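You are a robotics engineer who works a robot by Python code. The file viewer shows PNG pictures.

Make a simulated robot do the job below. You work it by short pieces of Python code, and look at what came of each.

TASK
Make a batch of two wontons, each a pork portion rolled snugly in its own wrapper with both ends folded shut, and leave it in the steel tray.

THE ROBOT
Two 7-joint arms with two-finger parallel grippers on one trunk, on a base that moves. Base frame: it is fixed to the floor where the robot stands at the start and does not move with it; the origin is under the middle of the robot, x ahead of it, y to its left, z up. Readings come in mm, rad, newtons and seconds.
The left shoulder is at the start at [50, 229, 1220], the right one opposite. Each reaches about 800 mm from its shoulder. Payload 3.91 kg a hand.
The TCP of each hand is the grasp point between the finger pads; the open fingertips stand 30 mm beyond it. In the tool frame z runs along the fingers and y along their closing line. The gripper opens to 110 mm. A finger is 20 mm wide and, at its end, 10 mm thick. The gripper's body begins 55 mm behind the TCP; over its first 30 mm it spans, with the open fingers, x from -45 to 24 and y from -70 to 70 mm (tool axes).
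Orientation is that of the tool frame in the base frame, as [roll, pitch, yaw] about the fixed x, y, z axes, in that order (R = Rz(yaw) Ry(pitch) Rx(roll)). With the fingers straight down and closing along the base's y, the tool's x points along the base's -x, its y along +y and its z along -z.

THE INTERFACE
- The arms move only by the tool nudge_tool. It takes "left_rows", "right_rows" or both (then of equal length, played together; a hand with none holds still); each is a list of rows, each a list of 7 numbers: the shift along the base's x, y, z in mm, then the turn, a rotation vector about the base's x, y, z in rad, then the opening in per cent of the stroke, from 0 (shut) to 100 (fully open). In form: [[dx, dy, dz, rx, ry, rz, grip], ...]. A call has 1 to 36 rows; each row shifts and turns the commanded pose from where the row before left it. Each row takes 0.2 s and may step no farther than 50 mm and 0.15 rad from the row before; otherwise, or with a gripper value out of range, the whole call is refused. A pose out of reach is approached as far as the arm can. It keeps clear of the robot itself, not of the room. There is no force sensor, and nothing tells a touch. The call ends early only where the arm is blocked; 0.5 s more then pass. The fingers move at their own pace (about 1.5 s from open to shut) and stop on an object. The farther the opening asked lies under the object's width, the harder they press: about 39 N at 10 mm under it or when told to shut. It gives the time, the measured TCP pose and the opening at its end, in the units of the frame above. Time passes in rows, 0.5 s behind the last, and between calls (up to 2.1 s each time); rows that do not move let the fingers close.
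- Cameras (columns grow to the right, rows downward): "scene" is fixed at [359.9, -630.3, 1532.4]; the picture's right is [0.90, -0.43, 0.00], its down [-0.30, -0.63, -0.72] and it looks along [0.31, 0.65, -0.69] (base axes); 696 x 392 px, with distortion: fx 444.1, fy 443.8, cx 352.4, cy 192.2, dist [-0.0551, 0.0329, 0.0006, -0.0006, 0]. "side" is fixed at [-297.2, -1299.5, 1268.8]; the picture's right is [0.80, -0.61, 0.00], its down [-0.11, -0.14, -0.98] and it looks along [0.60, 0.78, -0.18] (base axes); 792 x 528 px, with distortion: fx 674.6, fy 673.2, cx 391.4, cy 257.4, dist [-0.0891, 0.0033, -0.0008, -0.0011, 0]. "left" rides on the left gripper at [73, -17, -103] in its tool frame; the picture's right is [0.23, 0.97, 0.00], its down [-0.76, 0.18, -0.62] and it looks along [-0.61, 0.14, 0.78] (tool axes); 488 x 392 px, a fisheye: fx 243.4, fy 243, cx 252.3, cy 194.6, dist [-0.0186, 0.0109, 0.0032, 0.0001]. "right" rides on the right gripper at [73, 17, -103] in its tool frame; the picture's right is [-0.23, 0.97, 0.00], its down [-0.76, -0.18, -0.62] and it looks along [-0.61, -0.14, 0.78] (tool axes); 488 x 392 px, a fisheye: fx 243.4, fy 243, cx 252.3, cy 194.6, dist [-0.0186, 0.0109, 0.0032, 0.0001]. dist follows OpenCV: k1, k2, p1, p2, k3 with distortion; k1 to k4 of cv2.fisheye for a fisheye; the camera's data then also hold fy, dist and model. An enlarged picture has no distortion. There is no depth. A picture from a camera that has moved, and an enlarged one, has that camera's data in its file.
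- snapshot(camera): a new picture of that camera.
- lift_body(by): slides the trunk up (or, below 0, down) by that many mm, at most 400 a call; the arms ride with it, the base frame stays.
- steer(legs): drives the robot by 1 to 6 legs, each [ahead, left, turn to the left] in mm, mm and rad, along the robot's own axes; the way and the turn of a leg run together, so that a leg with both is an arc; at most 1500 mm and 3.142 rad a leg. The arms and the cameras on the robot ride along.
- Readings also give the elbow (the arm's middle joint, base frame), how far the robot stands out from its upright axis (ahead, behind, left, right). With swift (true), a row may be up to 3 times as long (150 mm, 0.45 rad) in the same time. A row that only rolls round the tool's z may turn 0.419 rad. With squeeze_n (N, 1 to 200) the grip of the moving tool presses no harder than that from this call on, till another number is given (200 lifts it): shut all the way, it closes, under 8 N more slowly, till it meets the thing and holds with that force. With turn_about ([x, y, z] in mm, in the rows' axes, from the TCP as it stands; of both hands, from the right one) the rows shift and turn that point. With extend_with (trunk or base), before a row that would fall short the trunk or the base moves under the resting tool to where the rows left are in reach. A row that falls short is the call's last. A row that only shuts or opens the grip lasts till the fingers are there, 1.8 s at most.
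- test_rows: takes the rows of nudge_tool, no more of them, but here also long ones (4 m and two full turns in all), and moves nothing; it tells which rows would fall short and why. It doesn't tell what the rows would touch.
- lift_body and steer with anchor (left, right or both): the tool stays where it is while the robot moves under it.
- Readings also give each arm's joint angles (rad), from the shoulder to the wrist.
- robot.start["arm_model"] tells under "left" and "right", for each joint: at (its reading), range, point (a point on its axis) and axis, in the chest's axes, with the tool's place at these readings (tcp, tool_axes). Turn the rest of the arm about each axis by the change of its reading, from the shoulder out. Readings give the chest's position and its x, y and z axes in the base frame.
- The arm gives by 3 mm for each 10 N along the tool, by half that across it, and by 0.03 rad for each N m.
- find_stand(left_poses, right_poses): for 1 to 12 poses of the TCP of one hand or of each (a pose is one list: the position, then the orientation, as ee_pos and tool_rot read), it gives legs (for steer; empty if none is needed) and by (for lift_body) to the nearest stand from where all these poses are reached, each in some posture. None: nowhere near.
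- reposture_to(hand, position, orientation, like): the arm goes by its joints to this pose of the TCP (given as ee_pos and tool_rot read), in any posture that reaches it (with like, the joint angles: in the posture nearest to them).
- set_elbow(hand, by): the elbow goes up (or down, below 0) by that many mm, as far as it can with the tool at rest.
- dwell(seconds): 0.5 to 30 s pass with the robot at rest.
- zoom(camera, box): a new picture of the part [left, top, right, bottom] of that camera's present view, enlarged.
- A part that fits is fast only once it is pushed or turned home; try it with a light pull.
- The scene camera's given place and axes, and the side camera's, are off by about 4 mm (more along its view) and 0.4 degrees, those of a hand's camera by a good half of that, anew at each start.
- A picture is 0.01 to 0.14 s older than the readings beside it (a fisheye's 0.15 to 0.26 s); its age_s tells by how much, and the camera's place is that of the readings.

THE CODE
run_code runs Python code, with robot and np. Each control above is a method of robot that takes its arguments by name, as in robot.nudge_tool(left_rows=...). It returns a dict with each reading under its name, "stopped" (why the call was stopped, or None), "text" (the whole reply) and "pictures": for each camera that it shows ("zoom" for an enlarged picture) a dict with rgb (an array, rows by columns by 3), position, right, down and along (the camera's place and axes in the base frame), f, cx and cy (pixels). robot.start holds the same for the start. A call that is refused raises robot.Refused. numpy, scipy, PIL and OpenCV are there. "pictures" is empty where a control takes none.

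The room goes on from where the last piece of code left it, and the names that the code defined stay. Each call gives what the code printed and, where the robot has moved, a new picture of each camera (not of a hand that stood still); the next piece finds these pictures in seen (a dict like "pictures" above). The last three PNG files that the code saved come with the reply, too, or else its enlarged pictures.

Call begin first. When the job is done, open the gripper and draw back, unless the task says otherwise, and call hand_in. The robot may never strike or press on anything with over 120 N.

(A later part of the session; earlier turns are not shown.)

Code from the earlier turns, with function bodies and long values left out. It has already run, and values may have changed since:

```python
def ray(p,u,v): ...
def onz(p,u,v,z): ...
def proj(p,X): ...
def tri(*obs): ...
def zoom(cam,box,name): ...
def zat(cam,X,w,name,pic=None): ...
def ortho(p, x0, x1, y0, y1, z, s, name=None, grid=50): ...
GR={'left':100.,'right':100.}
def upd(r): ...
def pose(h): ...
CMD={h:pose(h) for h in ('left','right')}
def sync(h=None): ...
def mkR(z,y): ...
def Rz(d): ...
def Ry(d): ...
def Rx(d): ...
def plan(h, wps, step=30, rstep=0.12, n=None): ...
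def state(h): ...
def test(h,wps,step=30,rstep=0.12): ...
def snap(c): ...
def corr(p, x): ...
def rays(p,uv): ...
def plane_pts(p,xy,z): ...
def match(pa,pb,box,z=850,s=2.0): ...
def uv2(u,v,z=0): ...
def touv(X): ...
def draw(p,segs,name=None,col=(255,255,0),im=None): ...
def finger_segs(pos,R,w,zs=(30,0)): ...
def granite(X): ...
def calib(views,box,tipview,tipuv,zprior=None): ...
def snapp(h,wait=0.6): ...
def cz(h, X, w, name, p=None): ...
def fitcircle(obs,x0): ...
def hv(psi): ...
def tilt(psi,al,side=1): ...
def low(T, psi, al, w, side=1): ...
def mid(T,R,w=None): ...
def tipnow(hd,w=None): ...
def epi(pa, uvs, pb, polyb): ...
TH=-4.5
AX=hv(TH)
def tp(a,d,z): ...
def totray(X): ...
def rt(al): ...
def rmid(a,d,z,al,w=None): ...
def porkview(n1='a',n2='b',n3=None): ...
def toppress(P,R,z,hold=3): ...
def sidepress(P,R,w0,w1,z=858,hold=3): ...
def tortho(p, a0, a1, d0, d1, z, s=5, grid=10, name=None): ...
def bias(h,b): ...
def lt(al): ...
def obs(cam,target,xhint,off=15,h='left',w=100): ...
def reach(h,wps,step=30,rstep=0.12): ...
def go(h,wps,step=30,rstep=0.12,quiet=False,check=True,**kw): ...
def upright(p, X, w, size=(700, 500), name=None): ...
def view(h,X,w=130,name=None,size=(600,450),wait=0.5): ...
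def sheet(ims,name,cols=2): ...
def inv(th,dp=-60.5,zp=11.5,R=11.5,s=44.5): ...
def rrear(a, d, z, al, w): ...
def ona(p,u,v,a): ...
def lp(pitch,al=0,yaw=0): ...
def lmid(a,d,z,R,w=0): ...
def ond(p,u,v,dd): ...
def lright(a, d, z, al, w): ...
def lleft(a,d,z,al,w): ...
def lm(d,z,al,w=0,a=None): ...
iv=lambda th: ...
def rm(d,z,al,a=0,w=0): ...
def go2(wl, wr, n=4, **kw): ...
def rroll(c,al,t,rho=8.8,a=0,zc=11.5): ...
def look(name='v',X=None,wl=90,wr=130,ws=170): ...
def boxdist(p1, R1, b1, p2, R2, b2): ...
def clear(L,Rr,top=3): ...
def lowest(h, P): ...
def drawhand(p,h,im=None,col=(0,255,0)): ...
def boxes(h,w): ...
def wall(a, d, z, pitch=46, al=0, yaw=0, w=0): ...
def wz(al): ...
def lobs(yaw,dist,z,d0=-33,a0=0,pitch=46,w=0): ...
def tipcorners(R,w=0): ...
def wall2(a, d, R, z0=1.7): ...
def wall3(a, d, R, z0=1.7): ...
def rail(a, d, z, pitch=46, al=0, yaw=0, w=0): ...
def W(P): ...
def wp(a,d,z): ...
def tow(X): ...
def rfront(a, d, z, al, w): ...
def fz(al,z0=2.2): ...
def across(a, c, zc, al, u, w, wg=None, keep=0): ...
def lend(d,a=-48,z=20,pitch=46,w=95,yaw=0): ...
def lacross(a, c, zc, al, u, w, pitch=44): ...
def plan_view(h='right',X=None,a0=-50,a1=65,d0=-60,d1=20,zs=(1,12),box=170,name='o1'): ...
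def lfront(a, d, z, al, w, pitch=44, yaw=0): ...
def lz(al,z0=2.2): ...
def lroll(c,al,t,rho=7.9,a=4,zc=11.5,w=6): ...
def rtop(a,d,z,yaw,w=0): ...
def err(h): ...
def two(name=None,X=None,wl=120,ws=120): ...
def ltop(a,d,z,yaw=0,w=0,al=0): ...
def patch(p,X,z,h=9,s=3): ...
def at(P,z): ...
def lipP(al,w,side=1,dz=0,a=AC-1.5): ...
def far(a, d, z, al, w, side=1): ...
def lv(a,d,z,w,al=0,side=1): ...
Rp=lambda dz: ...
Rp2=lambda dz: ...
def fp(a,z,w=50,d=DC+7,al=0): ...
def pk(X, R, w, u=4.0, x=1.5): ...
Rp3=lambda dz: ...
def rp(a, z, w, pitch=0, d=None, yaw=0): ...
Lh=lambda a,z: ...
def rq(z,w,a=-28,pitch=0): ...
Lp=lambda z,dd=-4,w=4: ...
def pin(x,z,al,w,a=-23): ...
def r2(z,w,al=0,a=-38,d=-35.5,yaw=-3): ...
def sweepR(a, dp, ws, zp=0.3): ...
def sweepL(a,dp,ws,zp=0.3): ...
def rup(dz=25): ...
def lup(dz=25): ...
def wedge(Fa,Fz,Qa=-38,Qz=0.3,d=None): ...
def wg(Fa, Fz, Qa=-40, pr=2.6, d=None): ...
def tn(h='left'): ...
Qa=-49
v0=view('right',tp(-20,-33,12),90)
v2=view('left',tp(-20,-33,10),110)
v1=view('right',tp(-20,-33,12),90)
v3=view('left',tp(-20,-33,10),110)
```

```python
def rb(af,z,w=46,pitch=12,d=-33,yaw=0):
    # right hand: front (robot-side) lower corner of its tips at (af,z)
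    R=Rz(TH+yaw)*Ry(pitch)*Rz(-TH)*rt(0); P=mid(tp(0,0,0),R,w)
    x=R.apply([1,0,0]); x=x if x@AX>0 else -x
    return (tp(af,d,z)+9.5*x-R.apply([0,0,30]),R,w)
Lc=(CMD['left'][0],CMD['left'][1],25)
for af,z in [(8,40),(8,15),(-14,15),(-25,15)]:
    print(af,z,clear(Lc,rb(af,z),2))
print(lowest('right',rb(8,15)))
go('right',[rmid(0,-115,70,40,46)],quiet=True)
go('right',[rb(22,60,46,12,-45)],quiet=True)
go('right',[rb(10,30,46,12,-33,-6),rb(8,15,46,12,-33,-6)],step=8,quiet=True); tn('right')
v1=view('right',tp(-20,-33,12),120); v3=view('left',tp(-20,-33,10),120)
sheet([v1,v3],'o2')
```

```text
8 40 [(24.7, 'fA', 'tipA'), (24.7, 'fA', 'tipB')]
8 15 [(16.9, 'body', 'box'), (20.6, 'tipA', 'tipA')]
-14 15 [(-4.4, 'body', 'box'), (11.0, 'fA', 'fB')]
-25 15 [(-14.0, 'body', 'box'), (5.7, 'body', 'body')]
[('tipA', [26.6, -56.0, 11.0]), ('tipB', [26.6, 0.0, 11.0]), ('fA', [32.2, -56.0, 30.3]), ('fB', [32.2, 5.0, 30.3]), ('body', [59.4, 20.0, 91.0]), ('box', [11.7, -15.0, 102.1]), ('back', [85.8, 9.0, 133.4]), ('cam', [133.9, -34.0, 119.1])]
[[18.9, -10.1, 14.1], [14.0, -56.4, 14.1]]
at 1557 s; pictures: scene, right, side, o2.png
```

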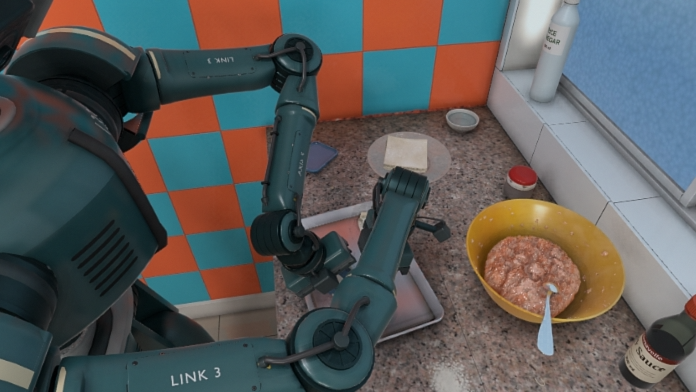

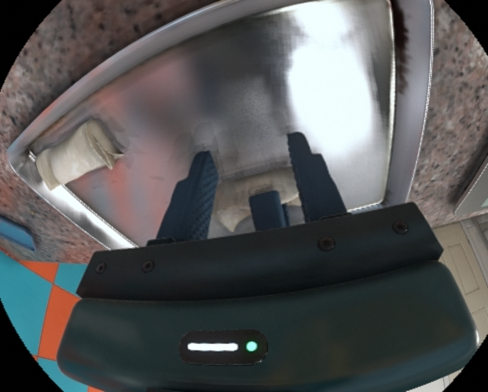

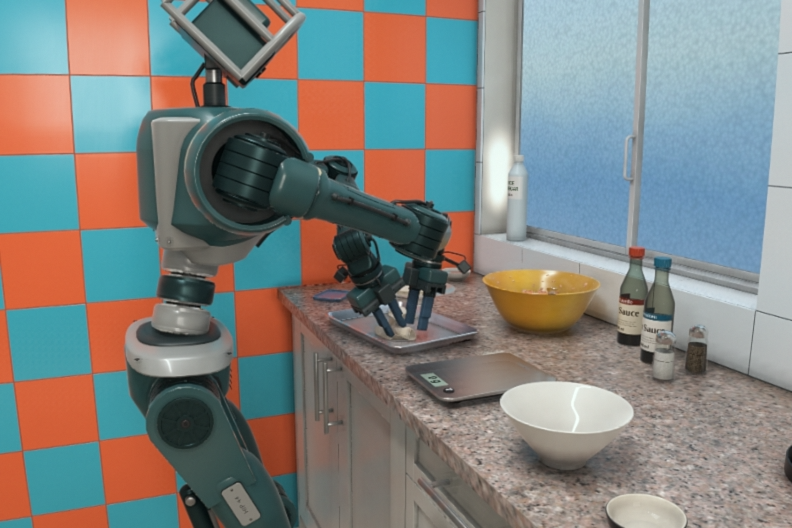

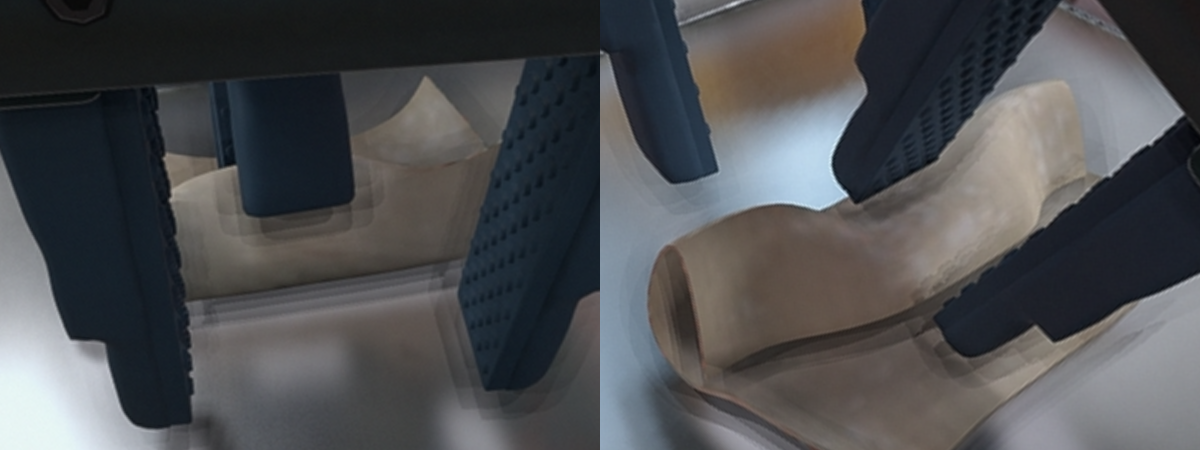

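```python
for pit in [24,28,32]:
    for af,z in [(0,20),(-16,20),(-26,19),(-36,17)]:
        P=rb(af,z,46,pit)
        print(pit,af,z,clear(Lc,P,1), reach('right',[P])[0])
for F in [(-23,17.5),(-28,17.5),(-32,17)]:
    L=wg(*F,-51,3.2); print(F,round(L[2],1),clear(L,rb(F[0]-5,19,46,28),1),lowest('left',L)[3:5])
```

```text
24 0 20 [(12.5, 'tipA', 'tipB')] True
24 -16 20 [(11.0, 'fA', 'fB')] True
24 -26 19 [(4.9, 'body', 'box')] True
24 -36 17 [(-4.8, 'body', 'box')] True
28 0 20 [(12.5, 'tipA', 'tipB')] True
28 -16 20 [(11.0, 'fA', 'fB')] True
28 -26 19 [(10.4, 'body', 'box')] True
28 -36 17 [(0.7, 'body', 'box')] True
32 0 20 [(12.5, 'tipA', 'tipB')] False
32 -16 20 [(11.0, 'fA', 'fB')] True
32 -26 19 [(11.0, 'fA', 'fB')] True
32 -36 17 [(6.0, 'body', 'box')] True
(-23, 17.5) 22.6 [(11.0, 'fA', 'fB')] [('fB', [-68.0, -43.0, 10.9]), ('body', [-124.3, -57.0, 53.1])]
(-28, 17.5) 18.4 [(11.0, 'fA', 'fB')] [('fB', [-69.3, -43.0, 9.5]), ('body', [-130.8, -57.0, 45.2])]
(-32, 17) 15.0 [(11.0, 'fA', 'fB')] [('fB', [-70.3, -43.0, 8.3]), ('body', [-135.7, -57.0, 37.9])]
at 1557 s; pictures: scene, side
```

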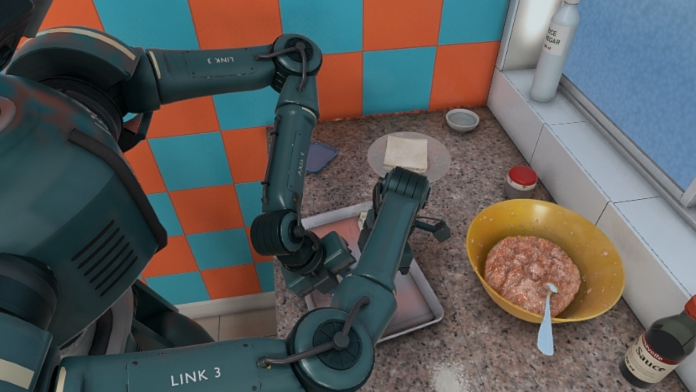

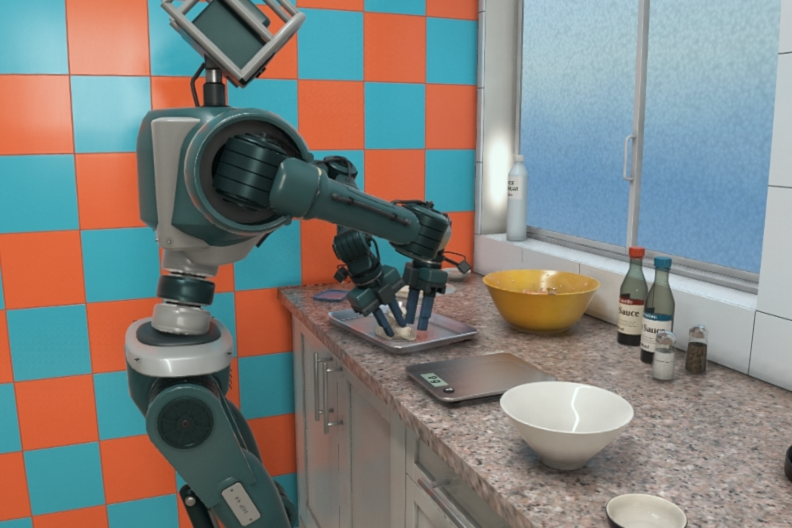

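```python
go('right',[rb(2,17,48,27,-33,-6)],step=4,rstep=0.06,quiet=True)
go('right',[rb(-10,17,48,27,-33,-6)],step=2,quiet=True); tn('right')
v0=view('right',tp(-20,-33,12),120); v2=view('left',tp(-22,-30,10),120)
go('right',[rb(-18,18,48,27,-33,-2)],step=2,quiet=True); tn('right')
v1=view('right',tp(-20,-33,12),120); v3=view('left',tp(-22,-30,10),120)
sheet([v0,v1,v2,v3],'o2')
```

```text
[[-0.2, -9.2, 12.3], [-5.5, -56.8, 12.2]]
[[-9.4, -9.4, 14.5], [-11.2, -57.3, 14.5]]
at 1563 s; pictures: scene, right, side, o2.png
```

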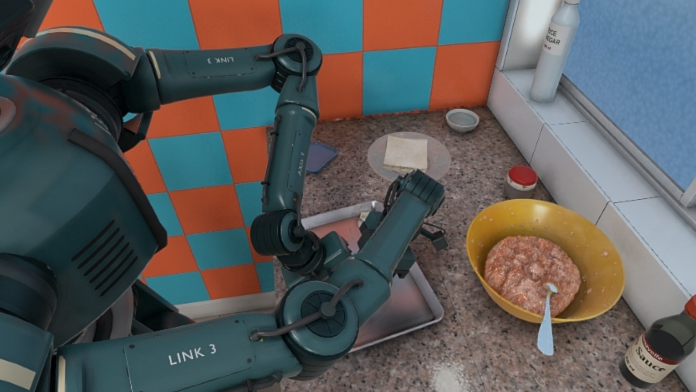

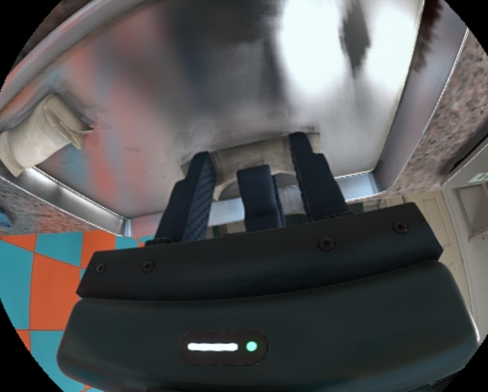

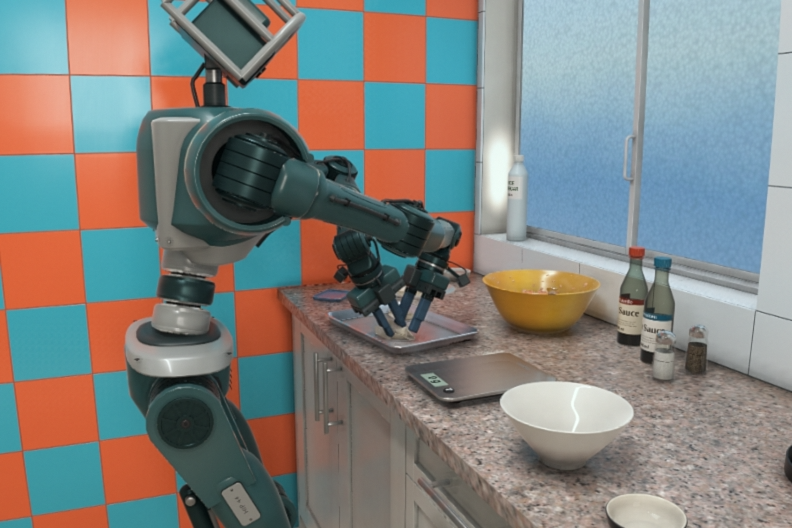

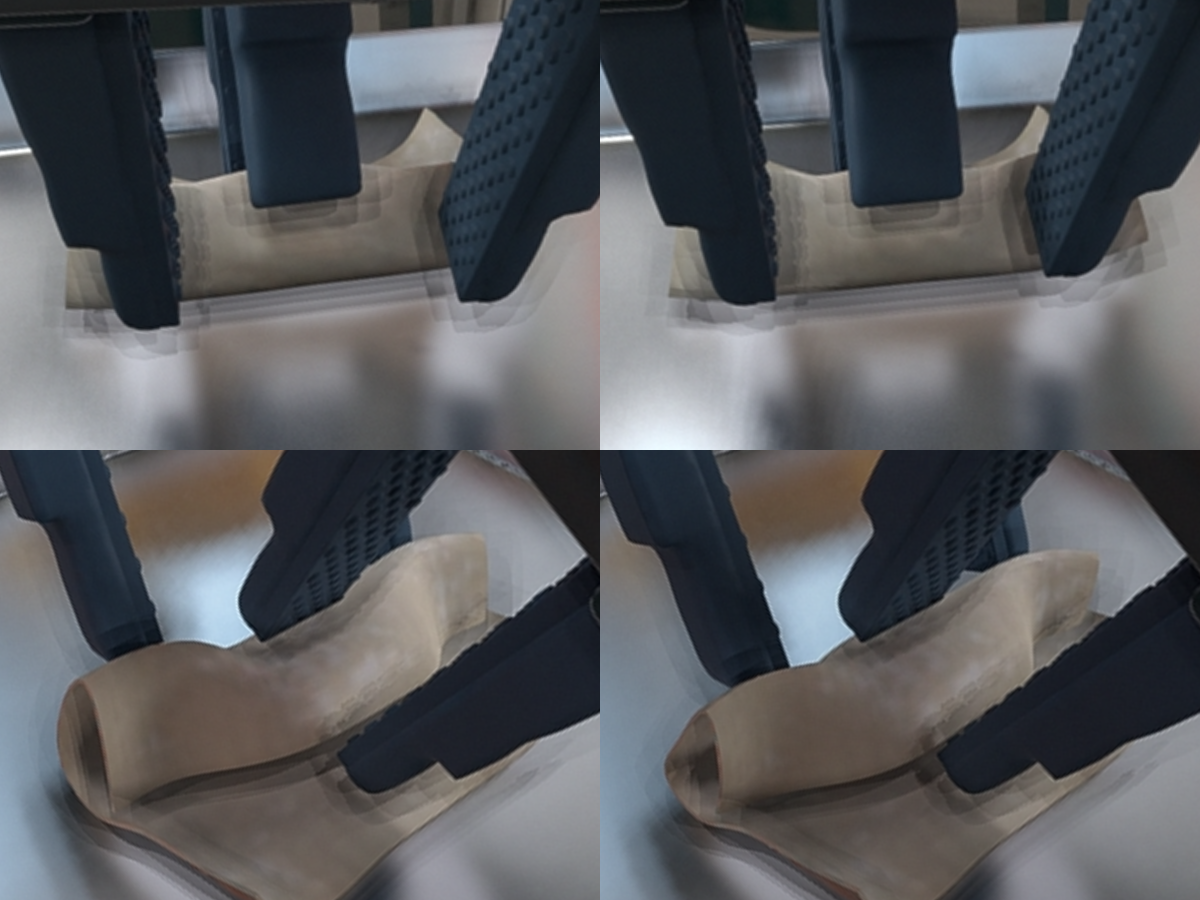

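```python
go('left',[wedge(-19,16.6,-54,2.6)],step=1.5,rstep=0.03,quiet=True)
Qa=-54
go('left',[wg(-19.3,17.6,Qa,pr=3.2)],step=1.5,rstep=0.02,quiet=True); tn()
v2=view('left',tp(-26,-30,10),120)
go2([wg(-23.5,17.6,Qa,pr=3.2)],[rb(-23,18,48,27,-33,-1)],n=4)
v3=view('left',tp(-26,-30,10),120)
go2([wg(-27.8,17.4,Qa,pr=3.2)],[rb(-28,17.5,48,27,-33,0)],n=4)
v1=view('right',tp(-26,-33,12),120); v4=view('left',tp(-26,-30,10),120)
sheet([v2,v3,v4,v1],'o2')
```

```text
[[-45.7, -32.1, 5.7], [-20.2, -31.9, 18.0]]
L [-33.45  -32.996  12.239] R [-15.427 -32.127  13.045]
L [-36.242 -31.009  12.236] R [-19.624 -32.592  12.353]
at 1571 s; pictures: scene, right, left, side, o2.png
```

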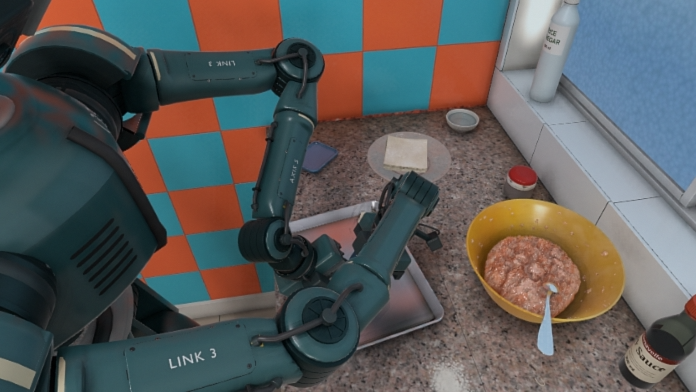

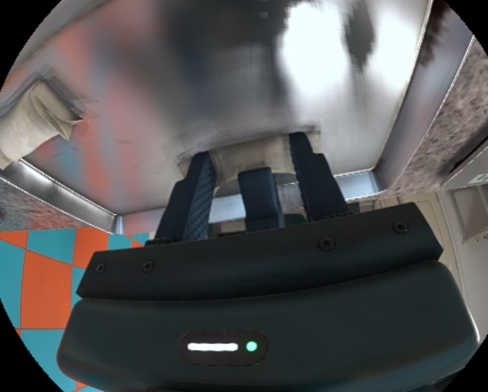

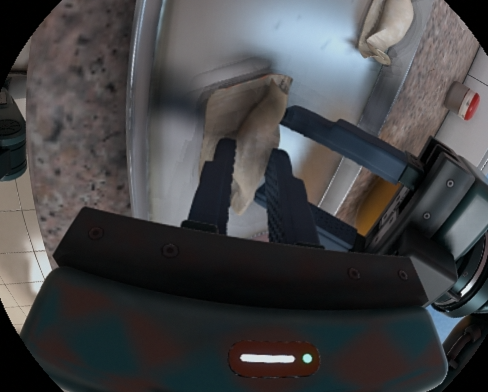

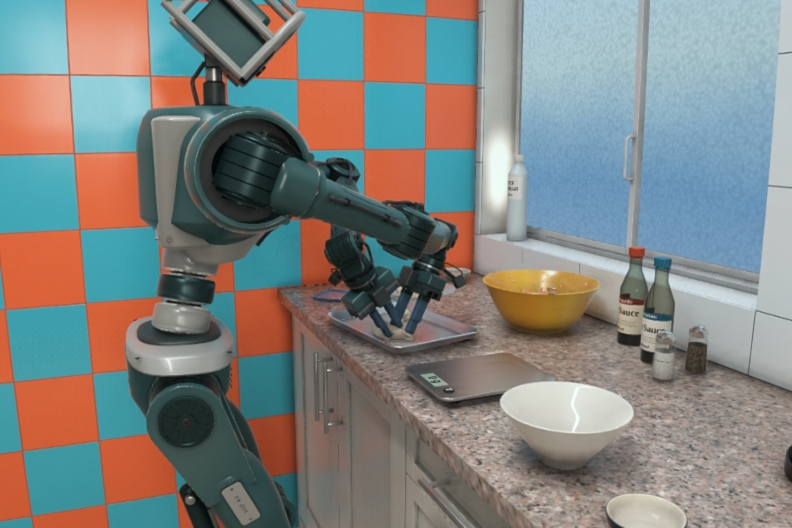

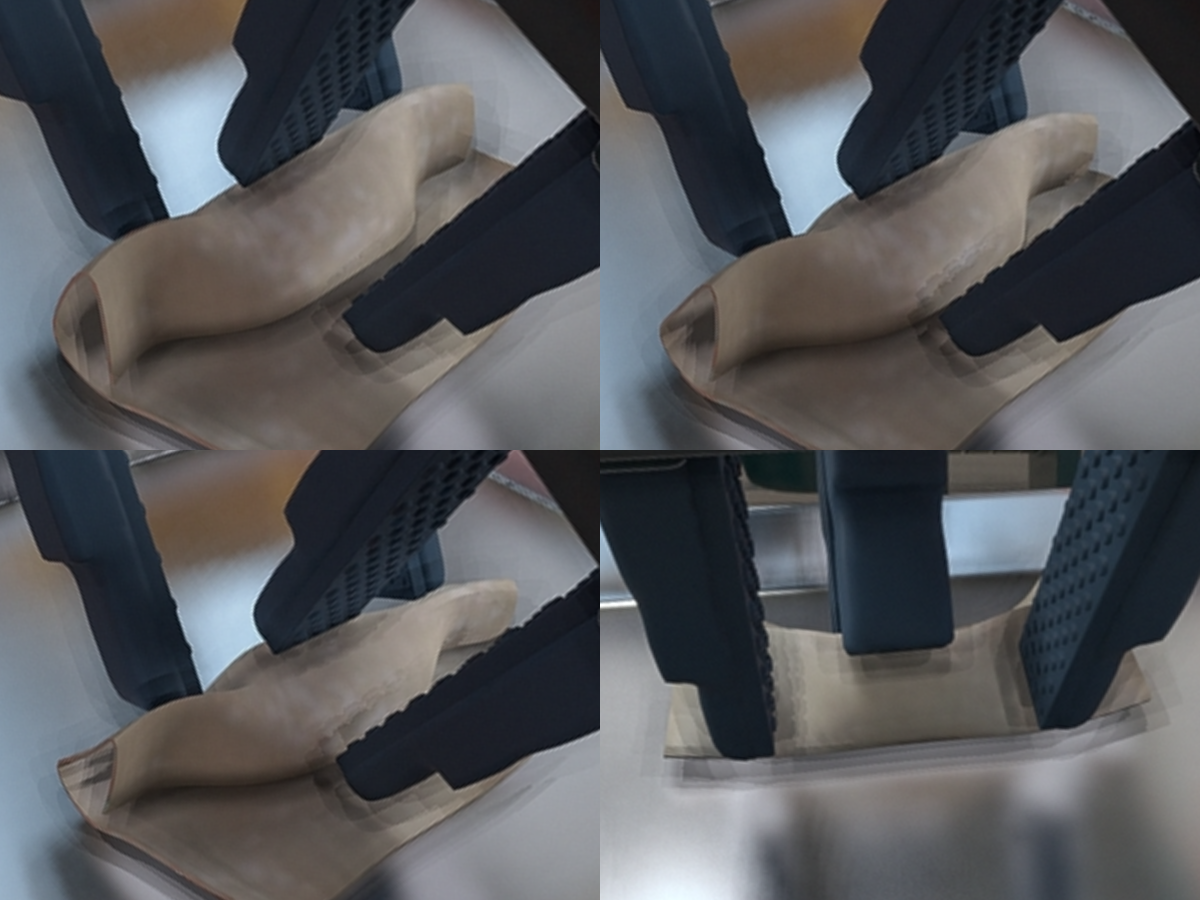

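```python
go('right',[rb(-14,15,48,27,-33,0)],step=3,quiet=True)
go('right',[rb(-14,15,8,27,-33,0)],quiet=True)
upd(robot.dwell(seconds=0.6))
v1=view('right',tp(-26,-33,12),120); v4=view('left',tp(-30,-30,10),120)
sheet([v1,v4],'o2')
z=plan_view('left',a0=-70,a1=10,d0=-90,d1=30,zs=(1,18),box=200,name='o1'); tn(); tn('right')
```

```text
cam [-121.   40.  114.]
[[-45.1, -31.2, 6.7], [-27.9, -31.1, 17.8]]
[[-5.6, -26.6, 8.7], [-5.7, -35.0, 8.7]]
at 1576 s; pictures: scene, right, side, o2.png, o1.png
```

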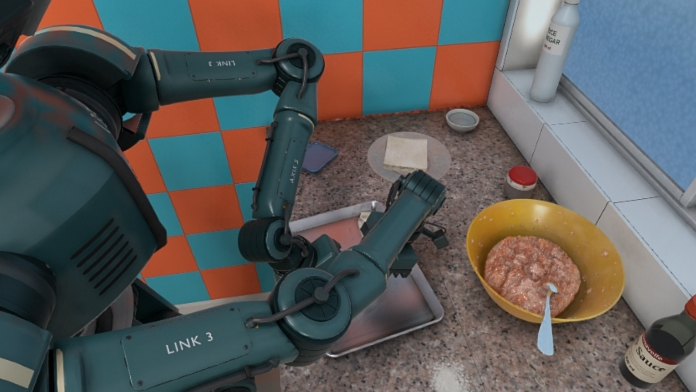

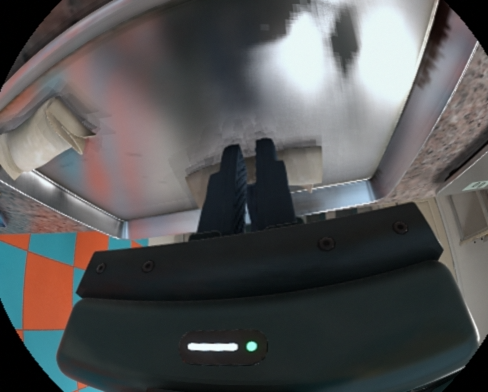

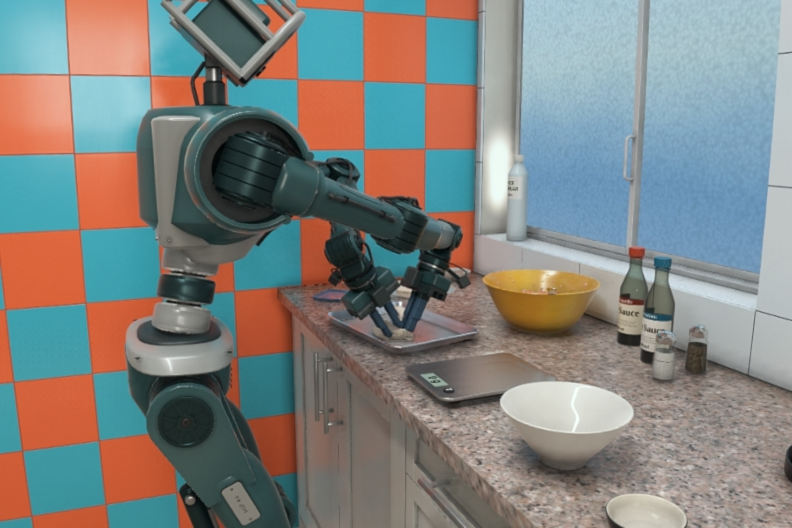

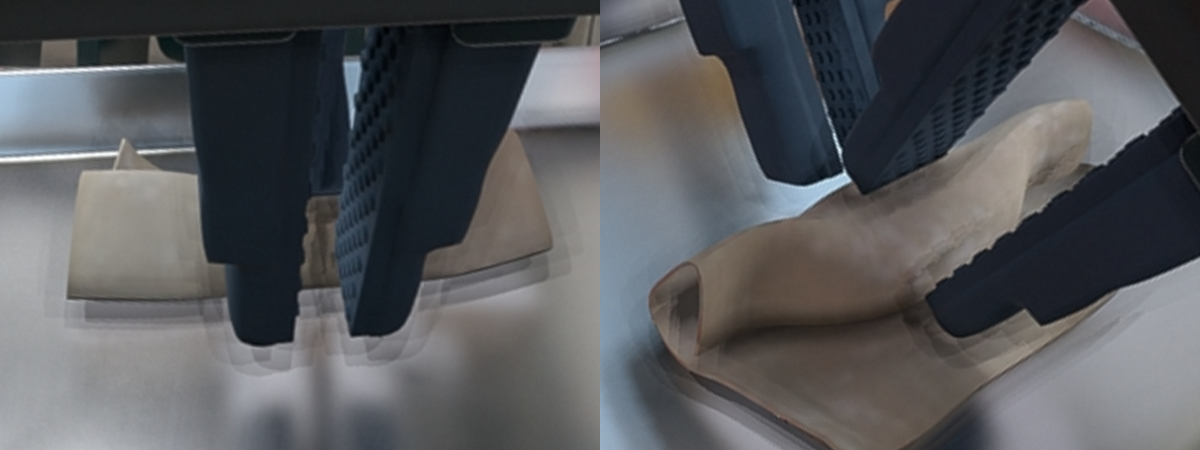

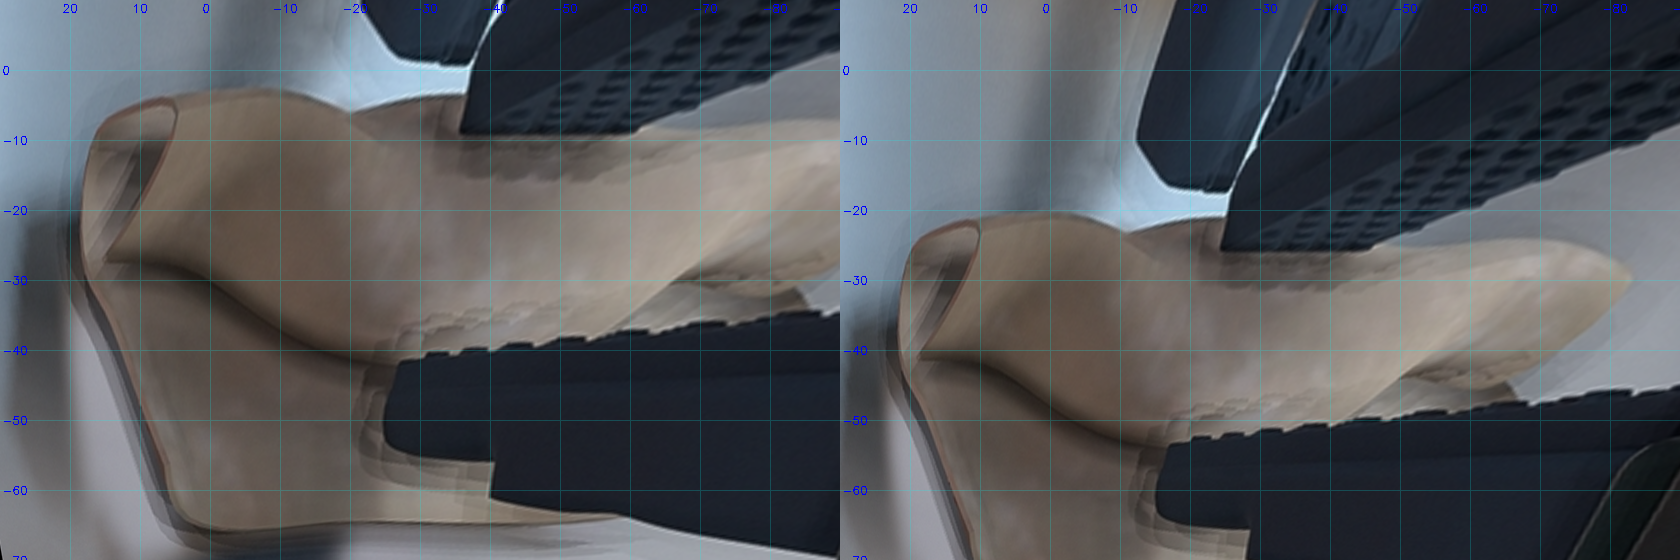

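```python
go2([wg(-12.8,17.4,-39,pr=2.6)],[rb(1,16.5,8,27,-33,0)],n=8)
go('right',[rb(-5.5,17,8,27,-33,0)],step=1.5,quiet=True); tn('right')
v2=view('left',tp(-18,-30,10),120)
go('left',[wedge(-12.8,16.2,-43,2.4),wedge(-12.8,16.2,-47,2.4),wedge(-12.8,16.2,-51,2.4)],step=2,rstep=0.04,quiet=True); tn()
v3=view('left',tp(-18,-30,10),120)
sheet([v2,v3],'o2')
z=plan_view('left',a0=-70,a1=10,d0=-90,d1=30,zs=(1,18),box=200,name='o1')
```

```text
L [-23.375 -31.526  13.408] R [  8.278 -31.896  13.113]
[[2.8, -25.6, 12.8], [2.8, -34.0, 12.8]]
[[-42.6, -30.9, 6.0], [-13.8, -30.9, 16.4]]
cam [-88.  41. 128.]
at 1582 s; pictures: scene, right, left, side, o2.png, o1.png
```

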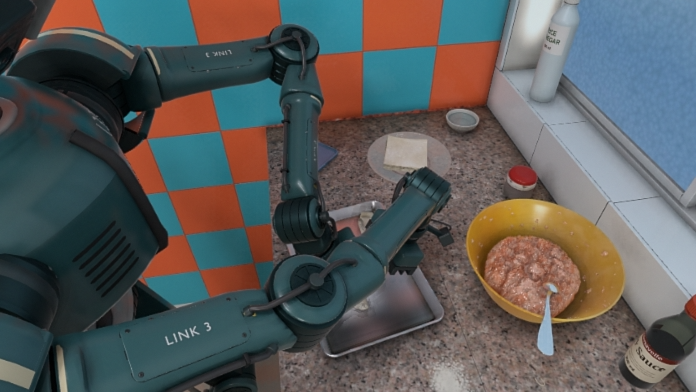

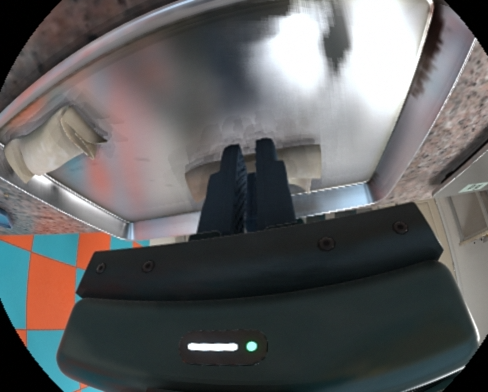

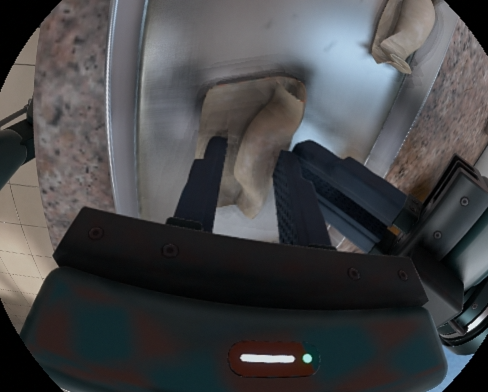

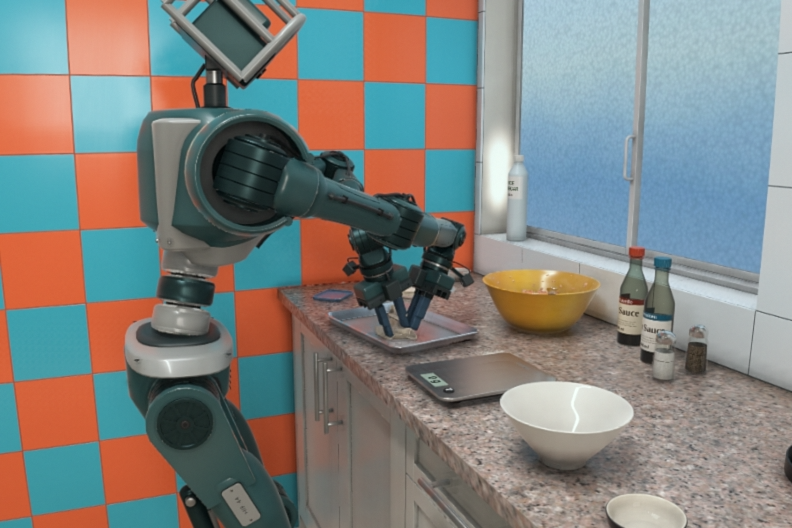

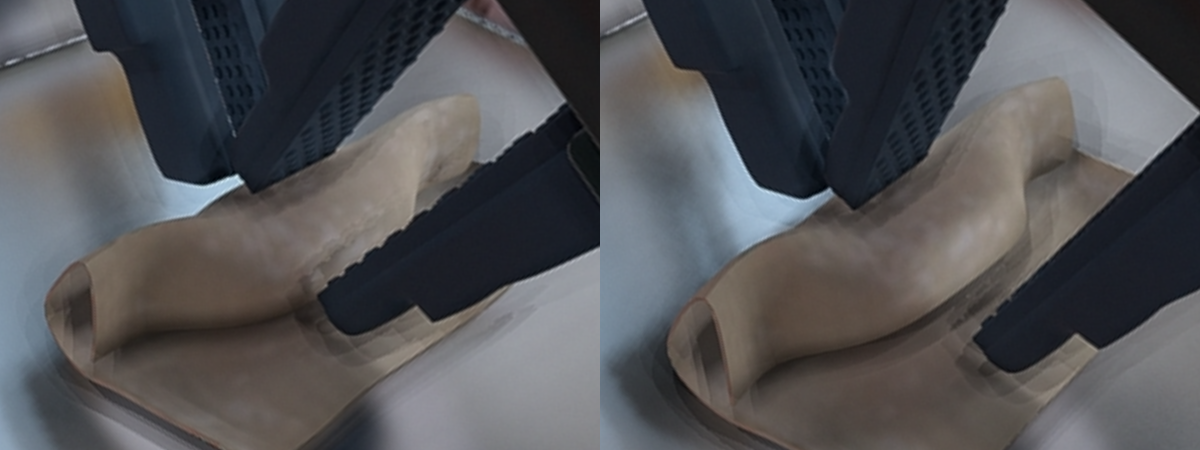

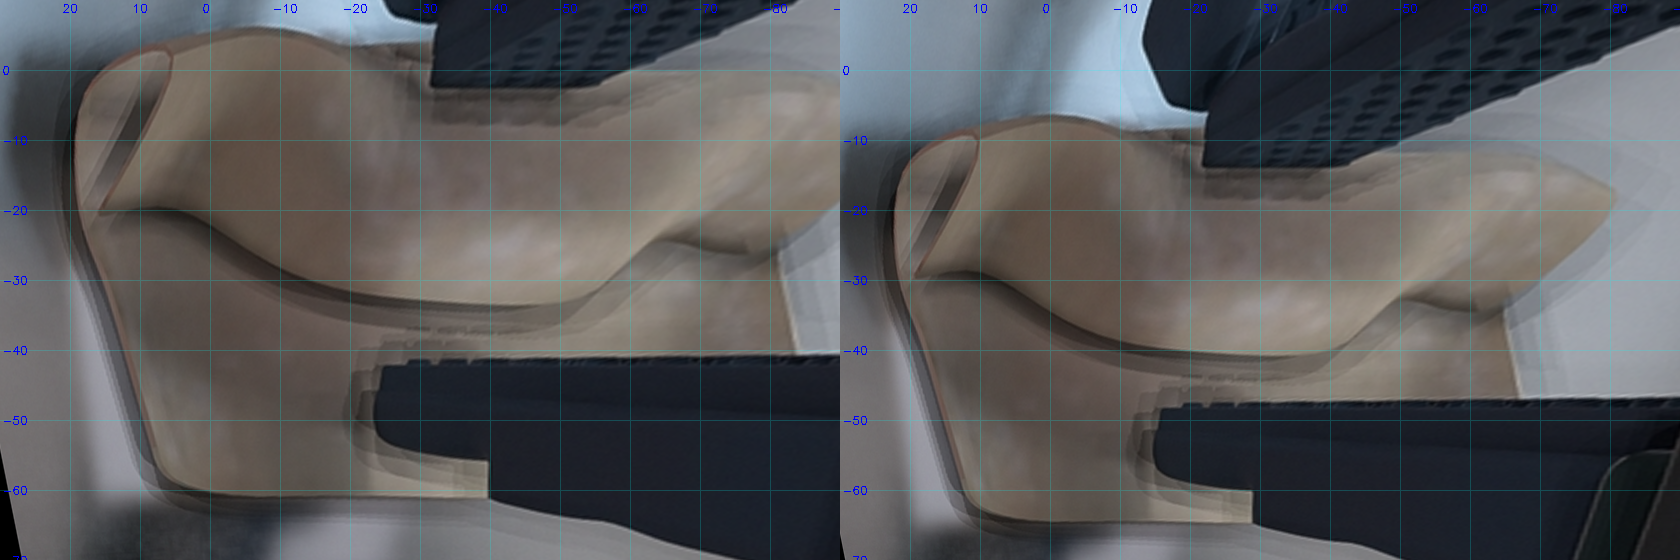

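```python
go('left',[wedge(-13,16.2,-55.5,2.4),wedge(-13,16.2,-60,2.4)],step=2,rstep=0.04,quiet=True)
Qa=-60
go('left',[wg(-13.3,17.4,Qa,pr=3.0)],step=1.5,rstep=0.02,quiet=True); tn()
go('right',[rb(6,17,8,27,-33,0)],step=3,quiet=True)
go('right',[rb(6,17,48,27,-33,-4)],quiet=True)
upd(robot.dwell(seconds=0.5))
go('right',[rb(-10,17.5,48,27,-33,-4)],step=2,quiet=True)
z=plan_view('left',a0=-75,a1=5,d0=-90,d1=30,zs=(1,18),box=200,name='o1')
```

```text
[[-50.9, -30.5, 4.5], [-14.6, -30.3, 17.0]]
Traceback (most recent call last):
  File "code268", line 4, in <module>
    go('right',[rb(6,17,8,27,-33,0)],step=3,quiet=True)
    ~~^^^^^^^^^^^^^^^^^^^^^^^^^^^^^^^^^^^^^^^^^^^^^^^^^
  File "code64", line 12, in go
    if not ok: raise RuntimeError(t)
               ^^^^^^^^^^^^^^^^^^^^^
RuntimeError: right hand would fall short: row 4 (row 4: joint 2 at its end (1 is at the shoulder); short by 4.0 mm and 0.0 rad; the last pose is in reach with the trunk moved by -50.0 mm; with extend_with the robot looks for a place from which the rows are in reach)
at 1584 s; pictures: scene, left, side
```

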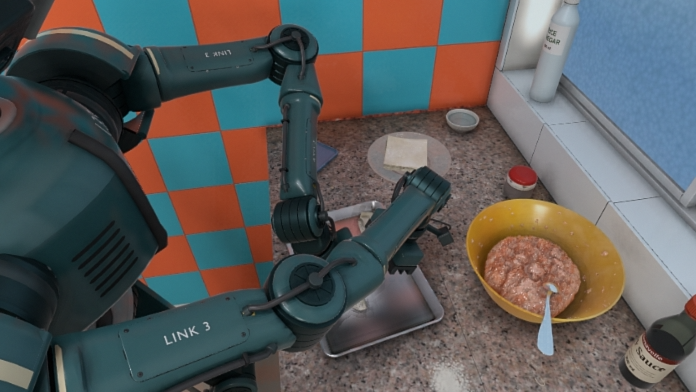

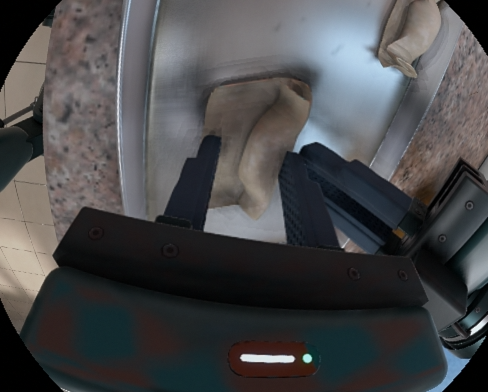

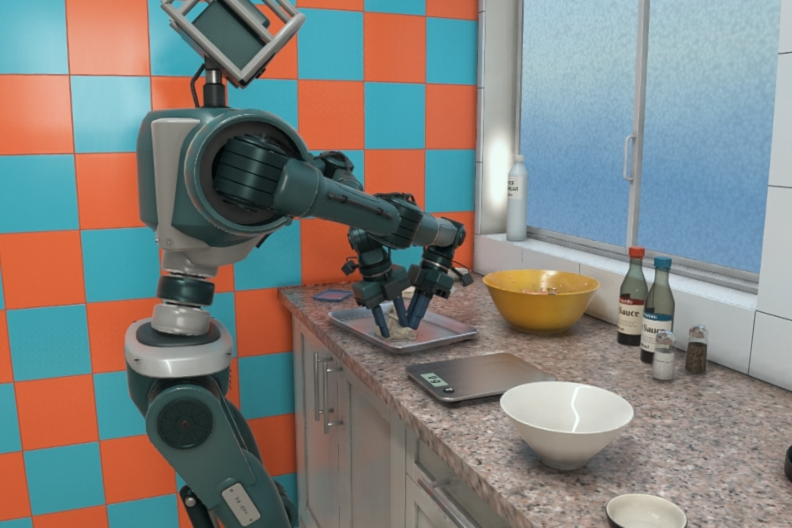

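```python
for F,af in [(-13.3,-8),(-17.5,-14),(-22,-20),(-26,-25),(-30,-30),(-34,-35),(-38,-40)]:
    L=wg(F,17.4,Qa,3.0); print(F,round(L[2],1),af,clear(L,rb(af,17.5,48,27),2))
go('right',[rb(0,17,8,25,-33,0)],step=3,quiet=True)
go('right',[rb(0,17,48,25,-33,-4)],quiet=True)
upd(robot.dwell(seconds=0.5))
z=plan_view('left',a0=-75,a1=5,d0=-90,d1=30,zs=(1,18),box=200,name='o1')
```

```text
-13.3 39.6 -8 [(12.0, 'fA', 'fB'), (12.0, 'fA', 'tipB')]
-17.5 35.6 -14 [(12.0, 'body', 'box'), (12.0, 'fA', 'fB')]
-22 31.5 -20 [(11.9, 'body', 'box'), (12.0, 'fA', 'fB')]
-26 27.8 -25 [(12.0, 'fA', 'fB'), (12.0, 'fA', 'tipB')]
-30 24.3 -30 [(12.0, 'fA', 'fB'), (12.0, 'fA', 'tipB')]
-34 20.8 -35 [(12.0, 'fA', 'fB'), (12.0, 'fA', 'tipB')]
-38 17.6 -40 [(12.0, 'fA', 'fB'), (12.0, 'fA', 'tipB')]
cam [-89.  42. 129.]
at 1586 s; pictures: scene, right, side, o1.png
```

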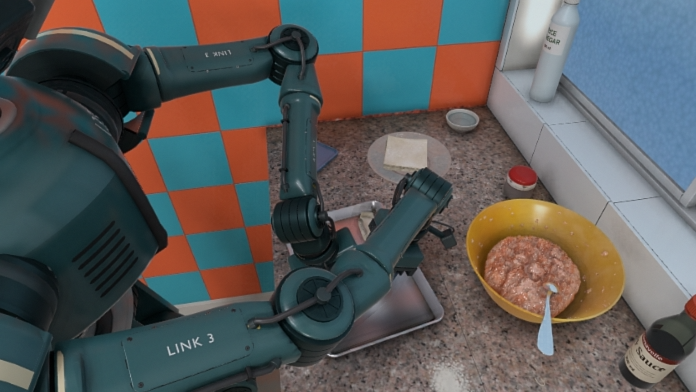

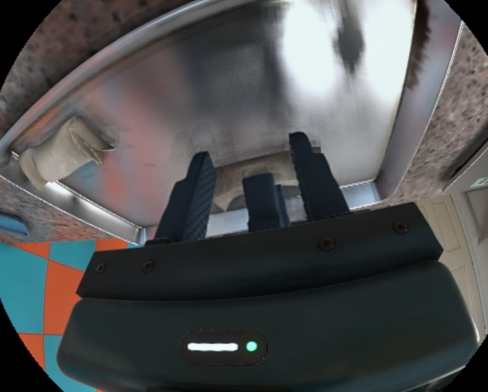

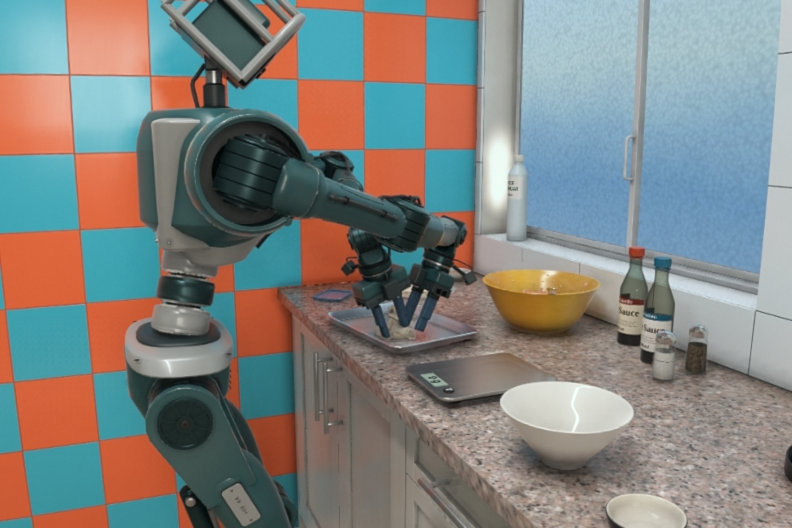

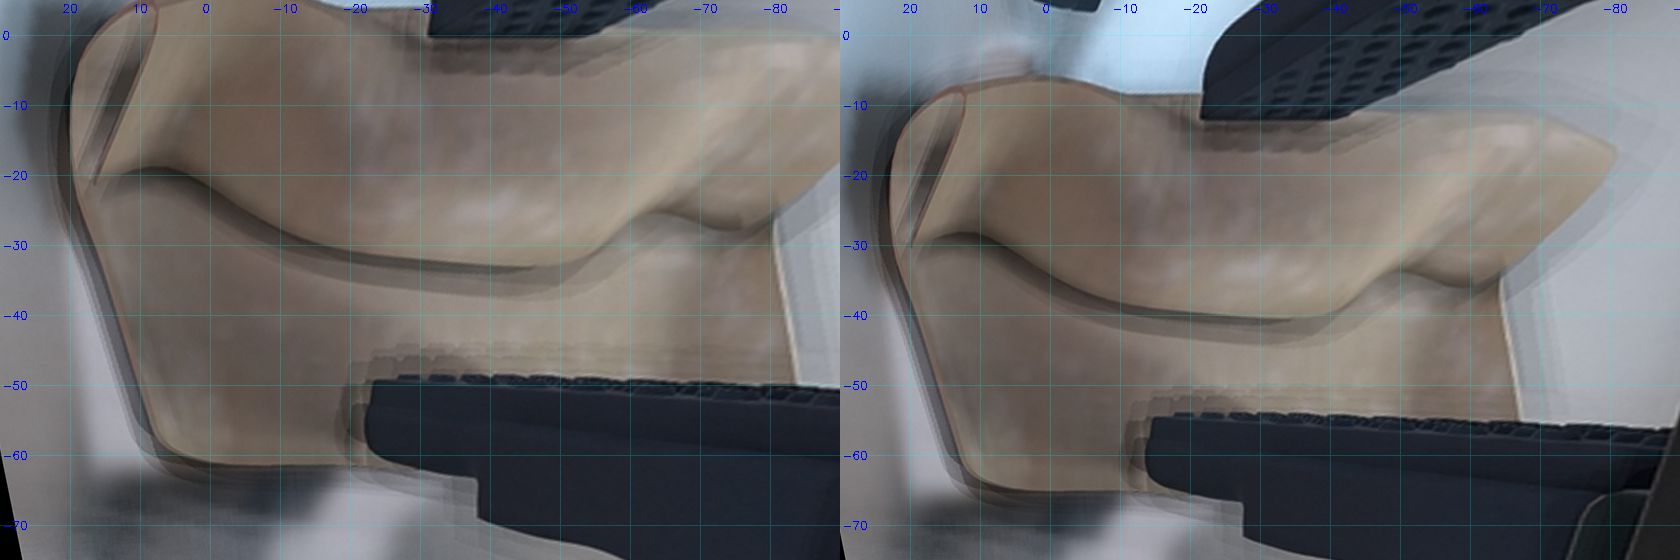

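```python
go('right',[rb(-9,17.5,48,27,-33,-4)],step=2,quiet=True)
ims=[]
for F,af,yw in [(-17.5,-15,-3),(-22,-20.5,-2),(-26,-25.5,-1),(-30,-30.5,0)]:
    go2([wg(F,17.6,Qa,3.0)],[rb(af,18.5,48,27,-33,yw)],n=4)
    ims.append(view('left',tp(-32,-30,8),120))
sheet(ims,'o2')
z=plan_view('left',a0=-75,a1=5,d0=-90,d1=30,zs=(1,18),box=200,name='o1')
```

```text
L [-32.123 -32.156  10.348] R [ -7.588 -33.14   13.999]
L [-35.59  -29.576  10.966] R [-12.862 -32.319  13.885]
L [-37.219 -30.937  11.513] R [-16.499 -31.838  12.567]
L [-40.763 -30.822  11.641] R [-22.131 -32.533  14.339]
cam [-118.   40.  120.]
at 1595 s; pictures: scene, right, left, side, o2.png, o1.png
```

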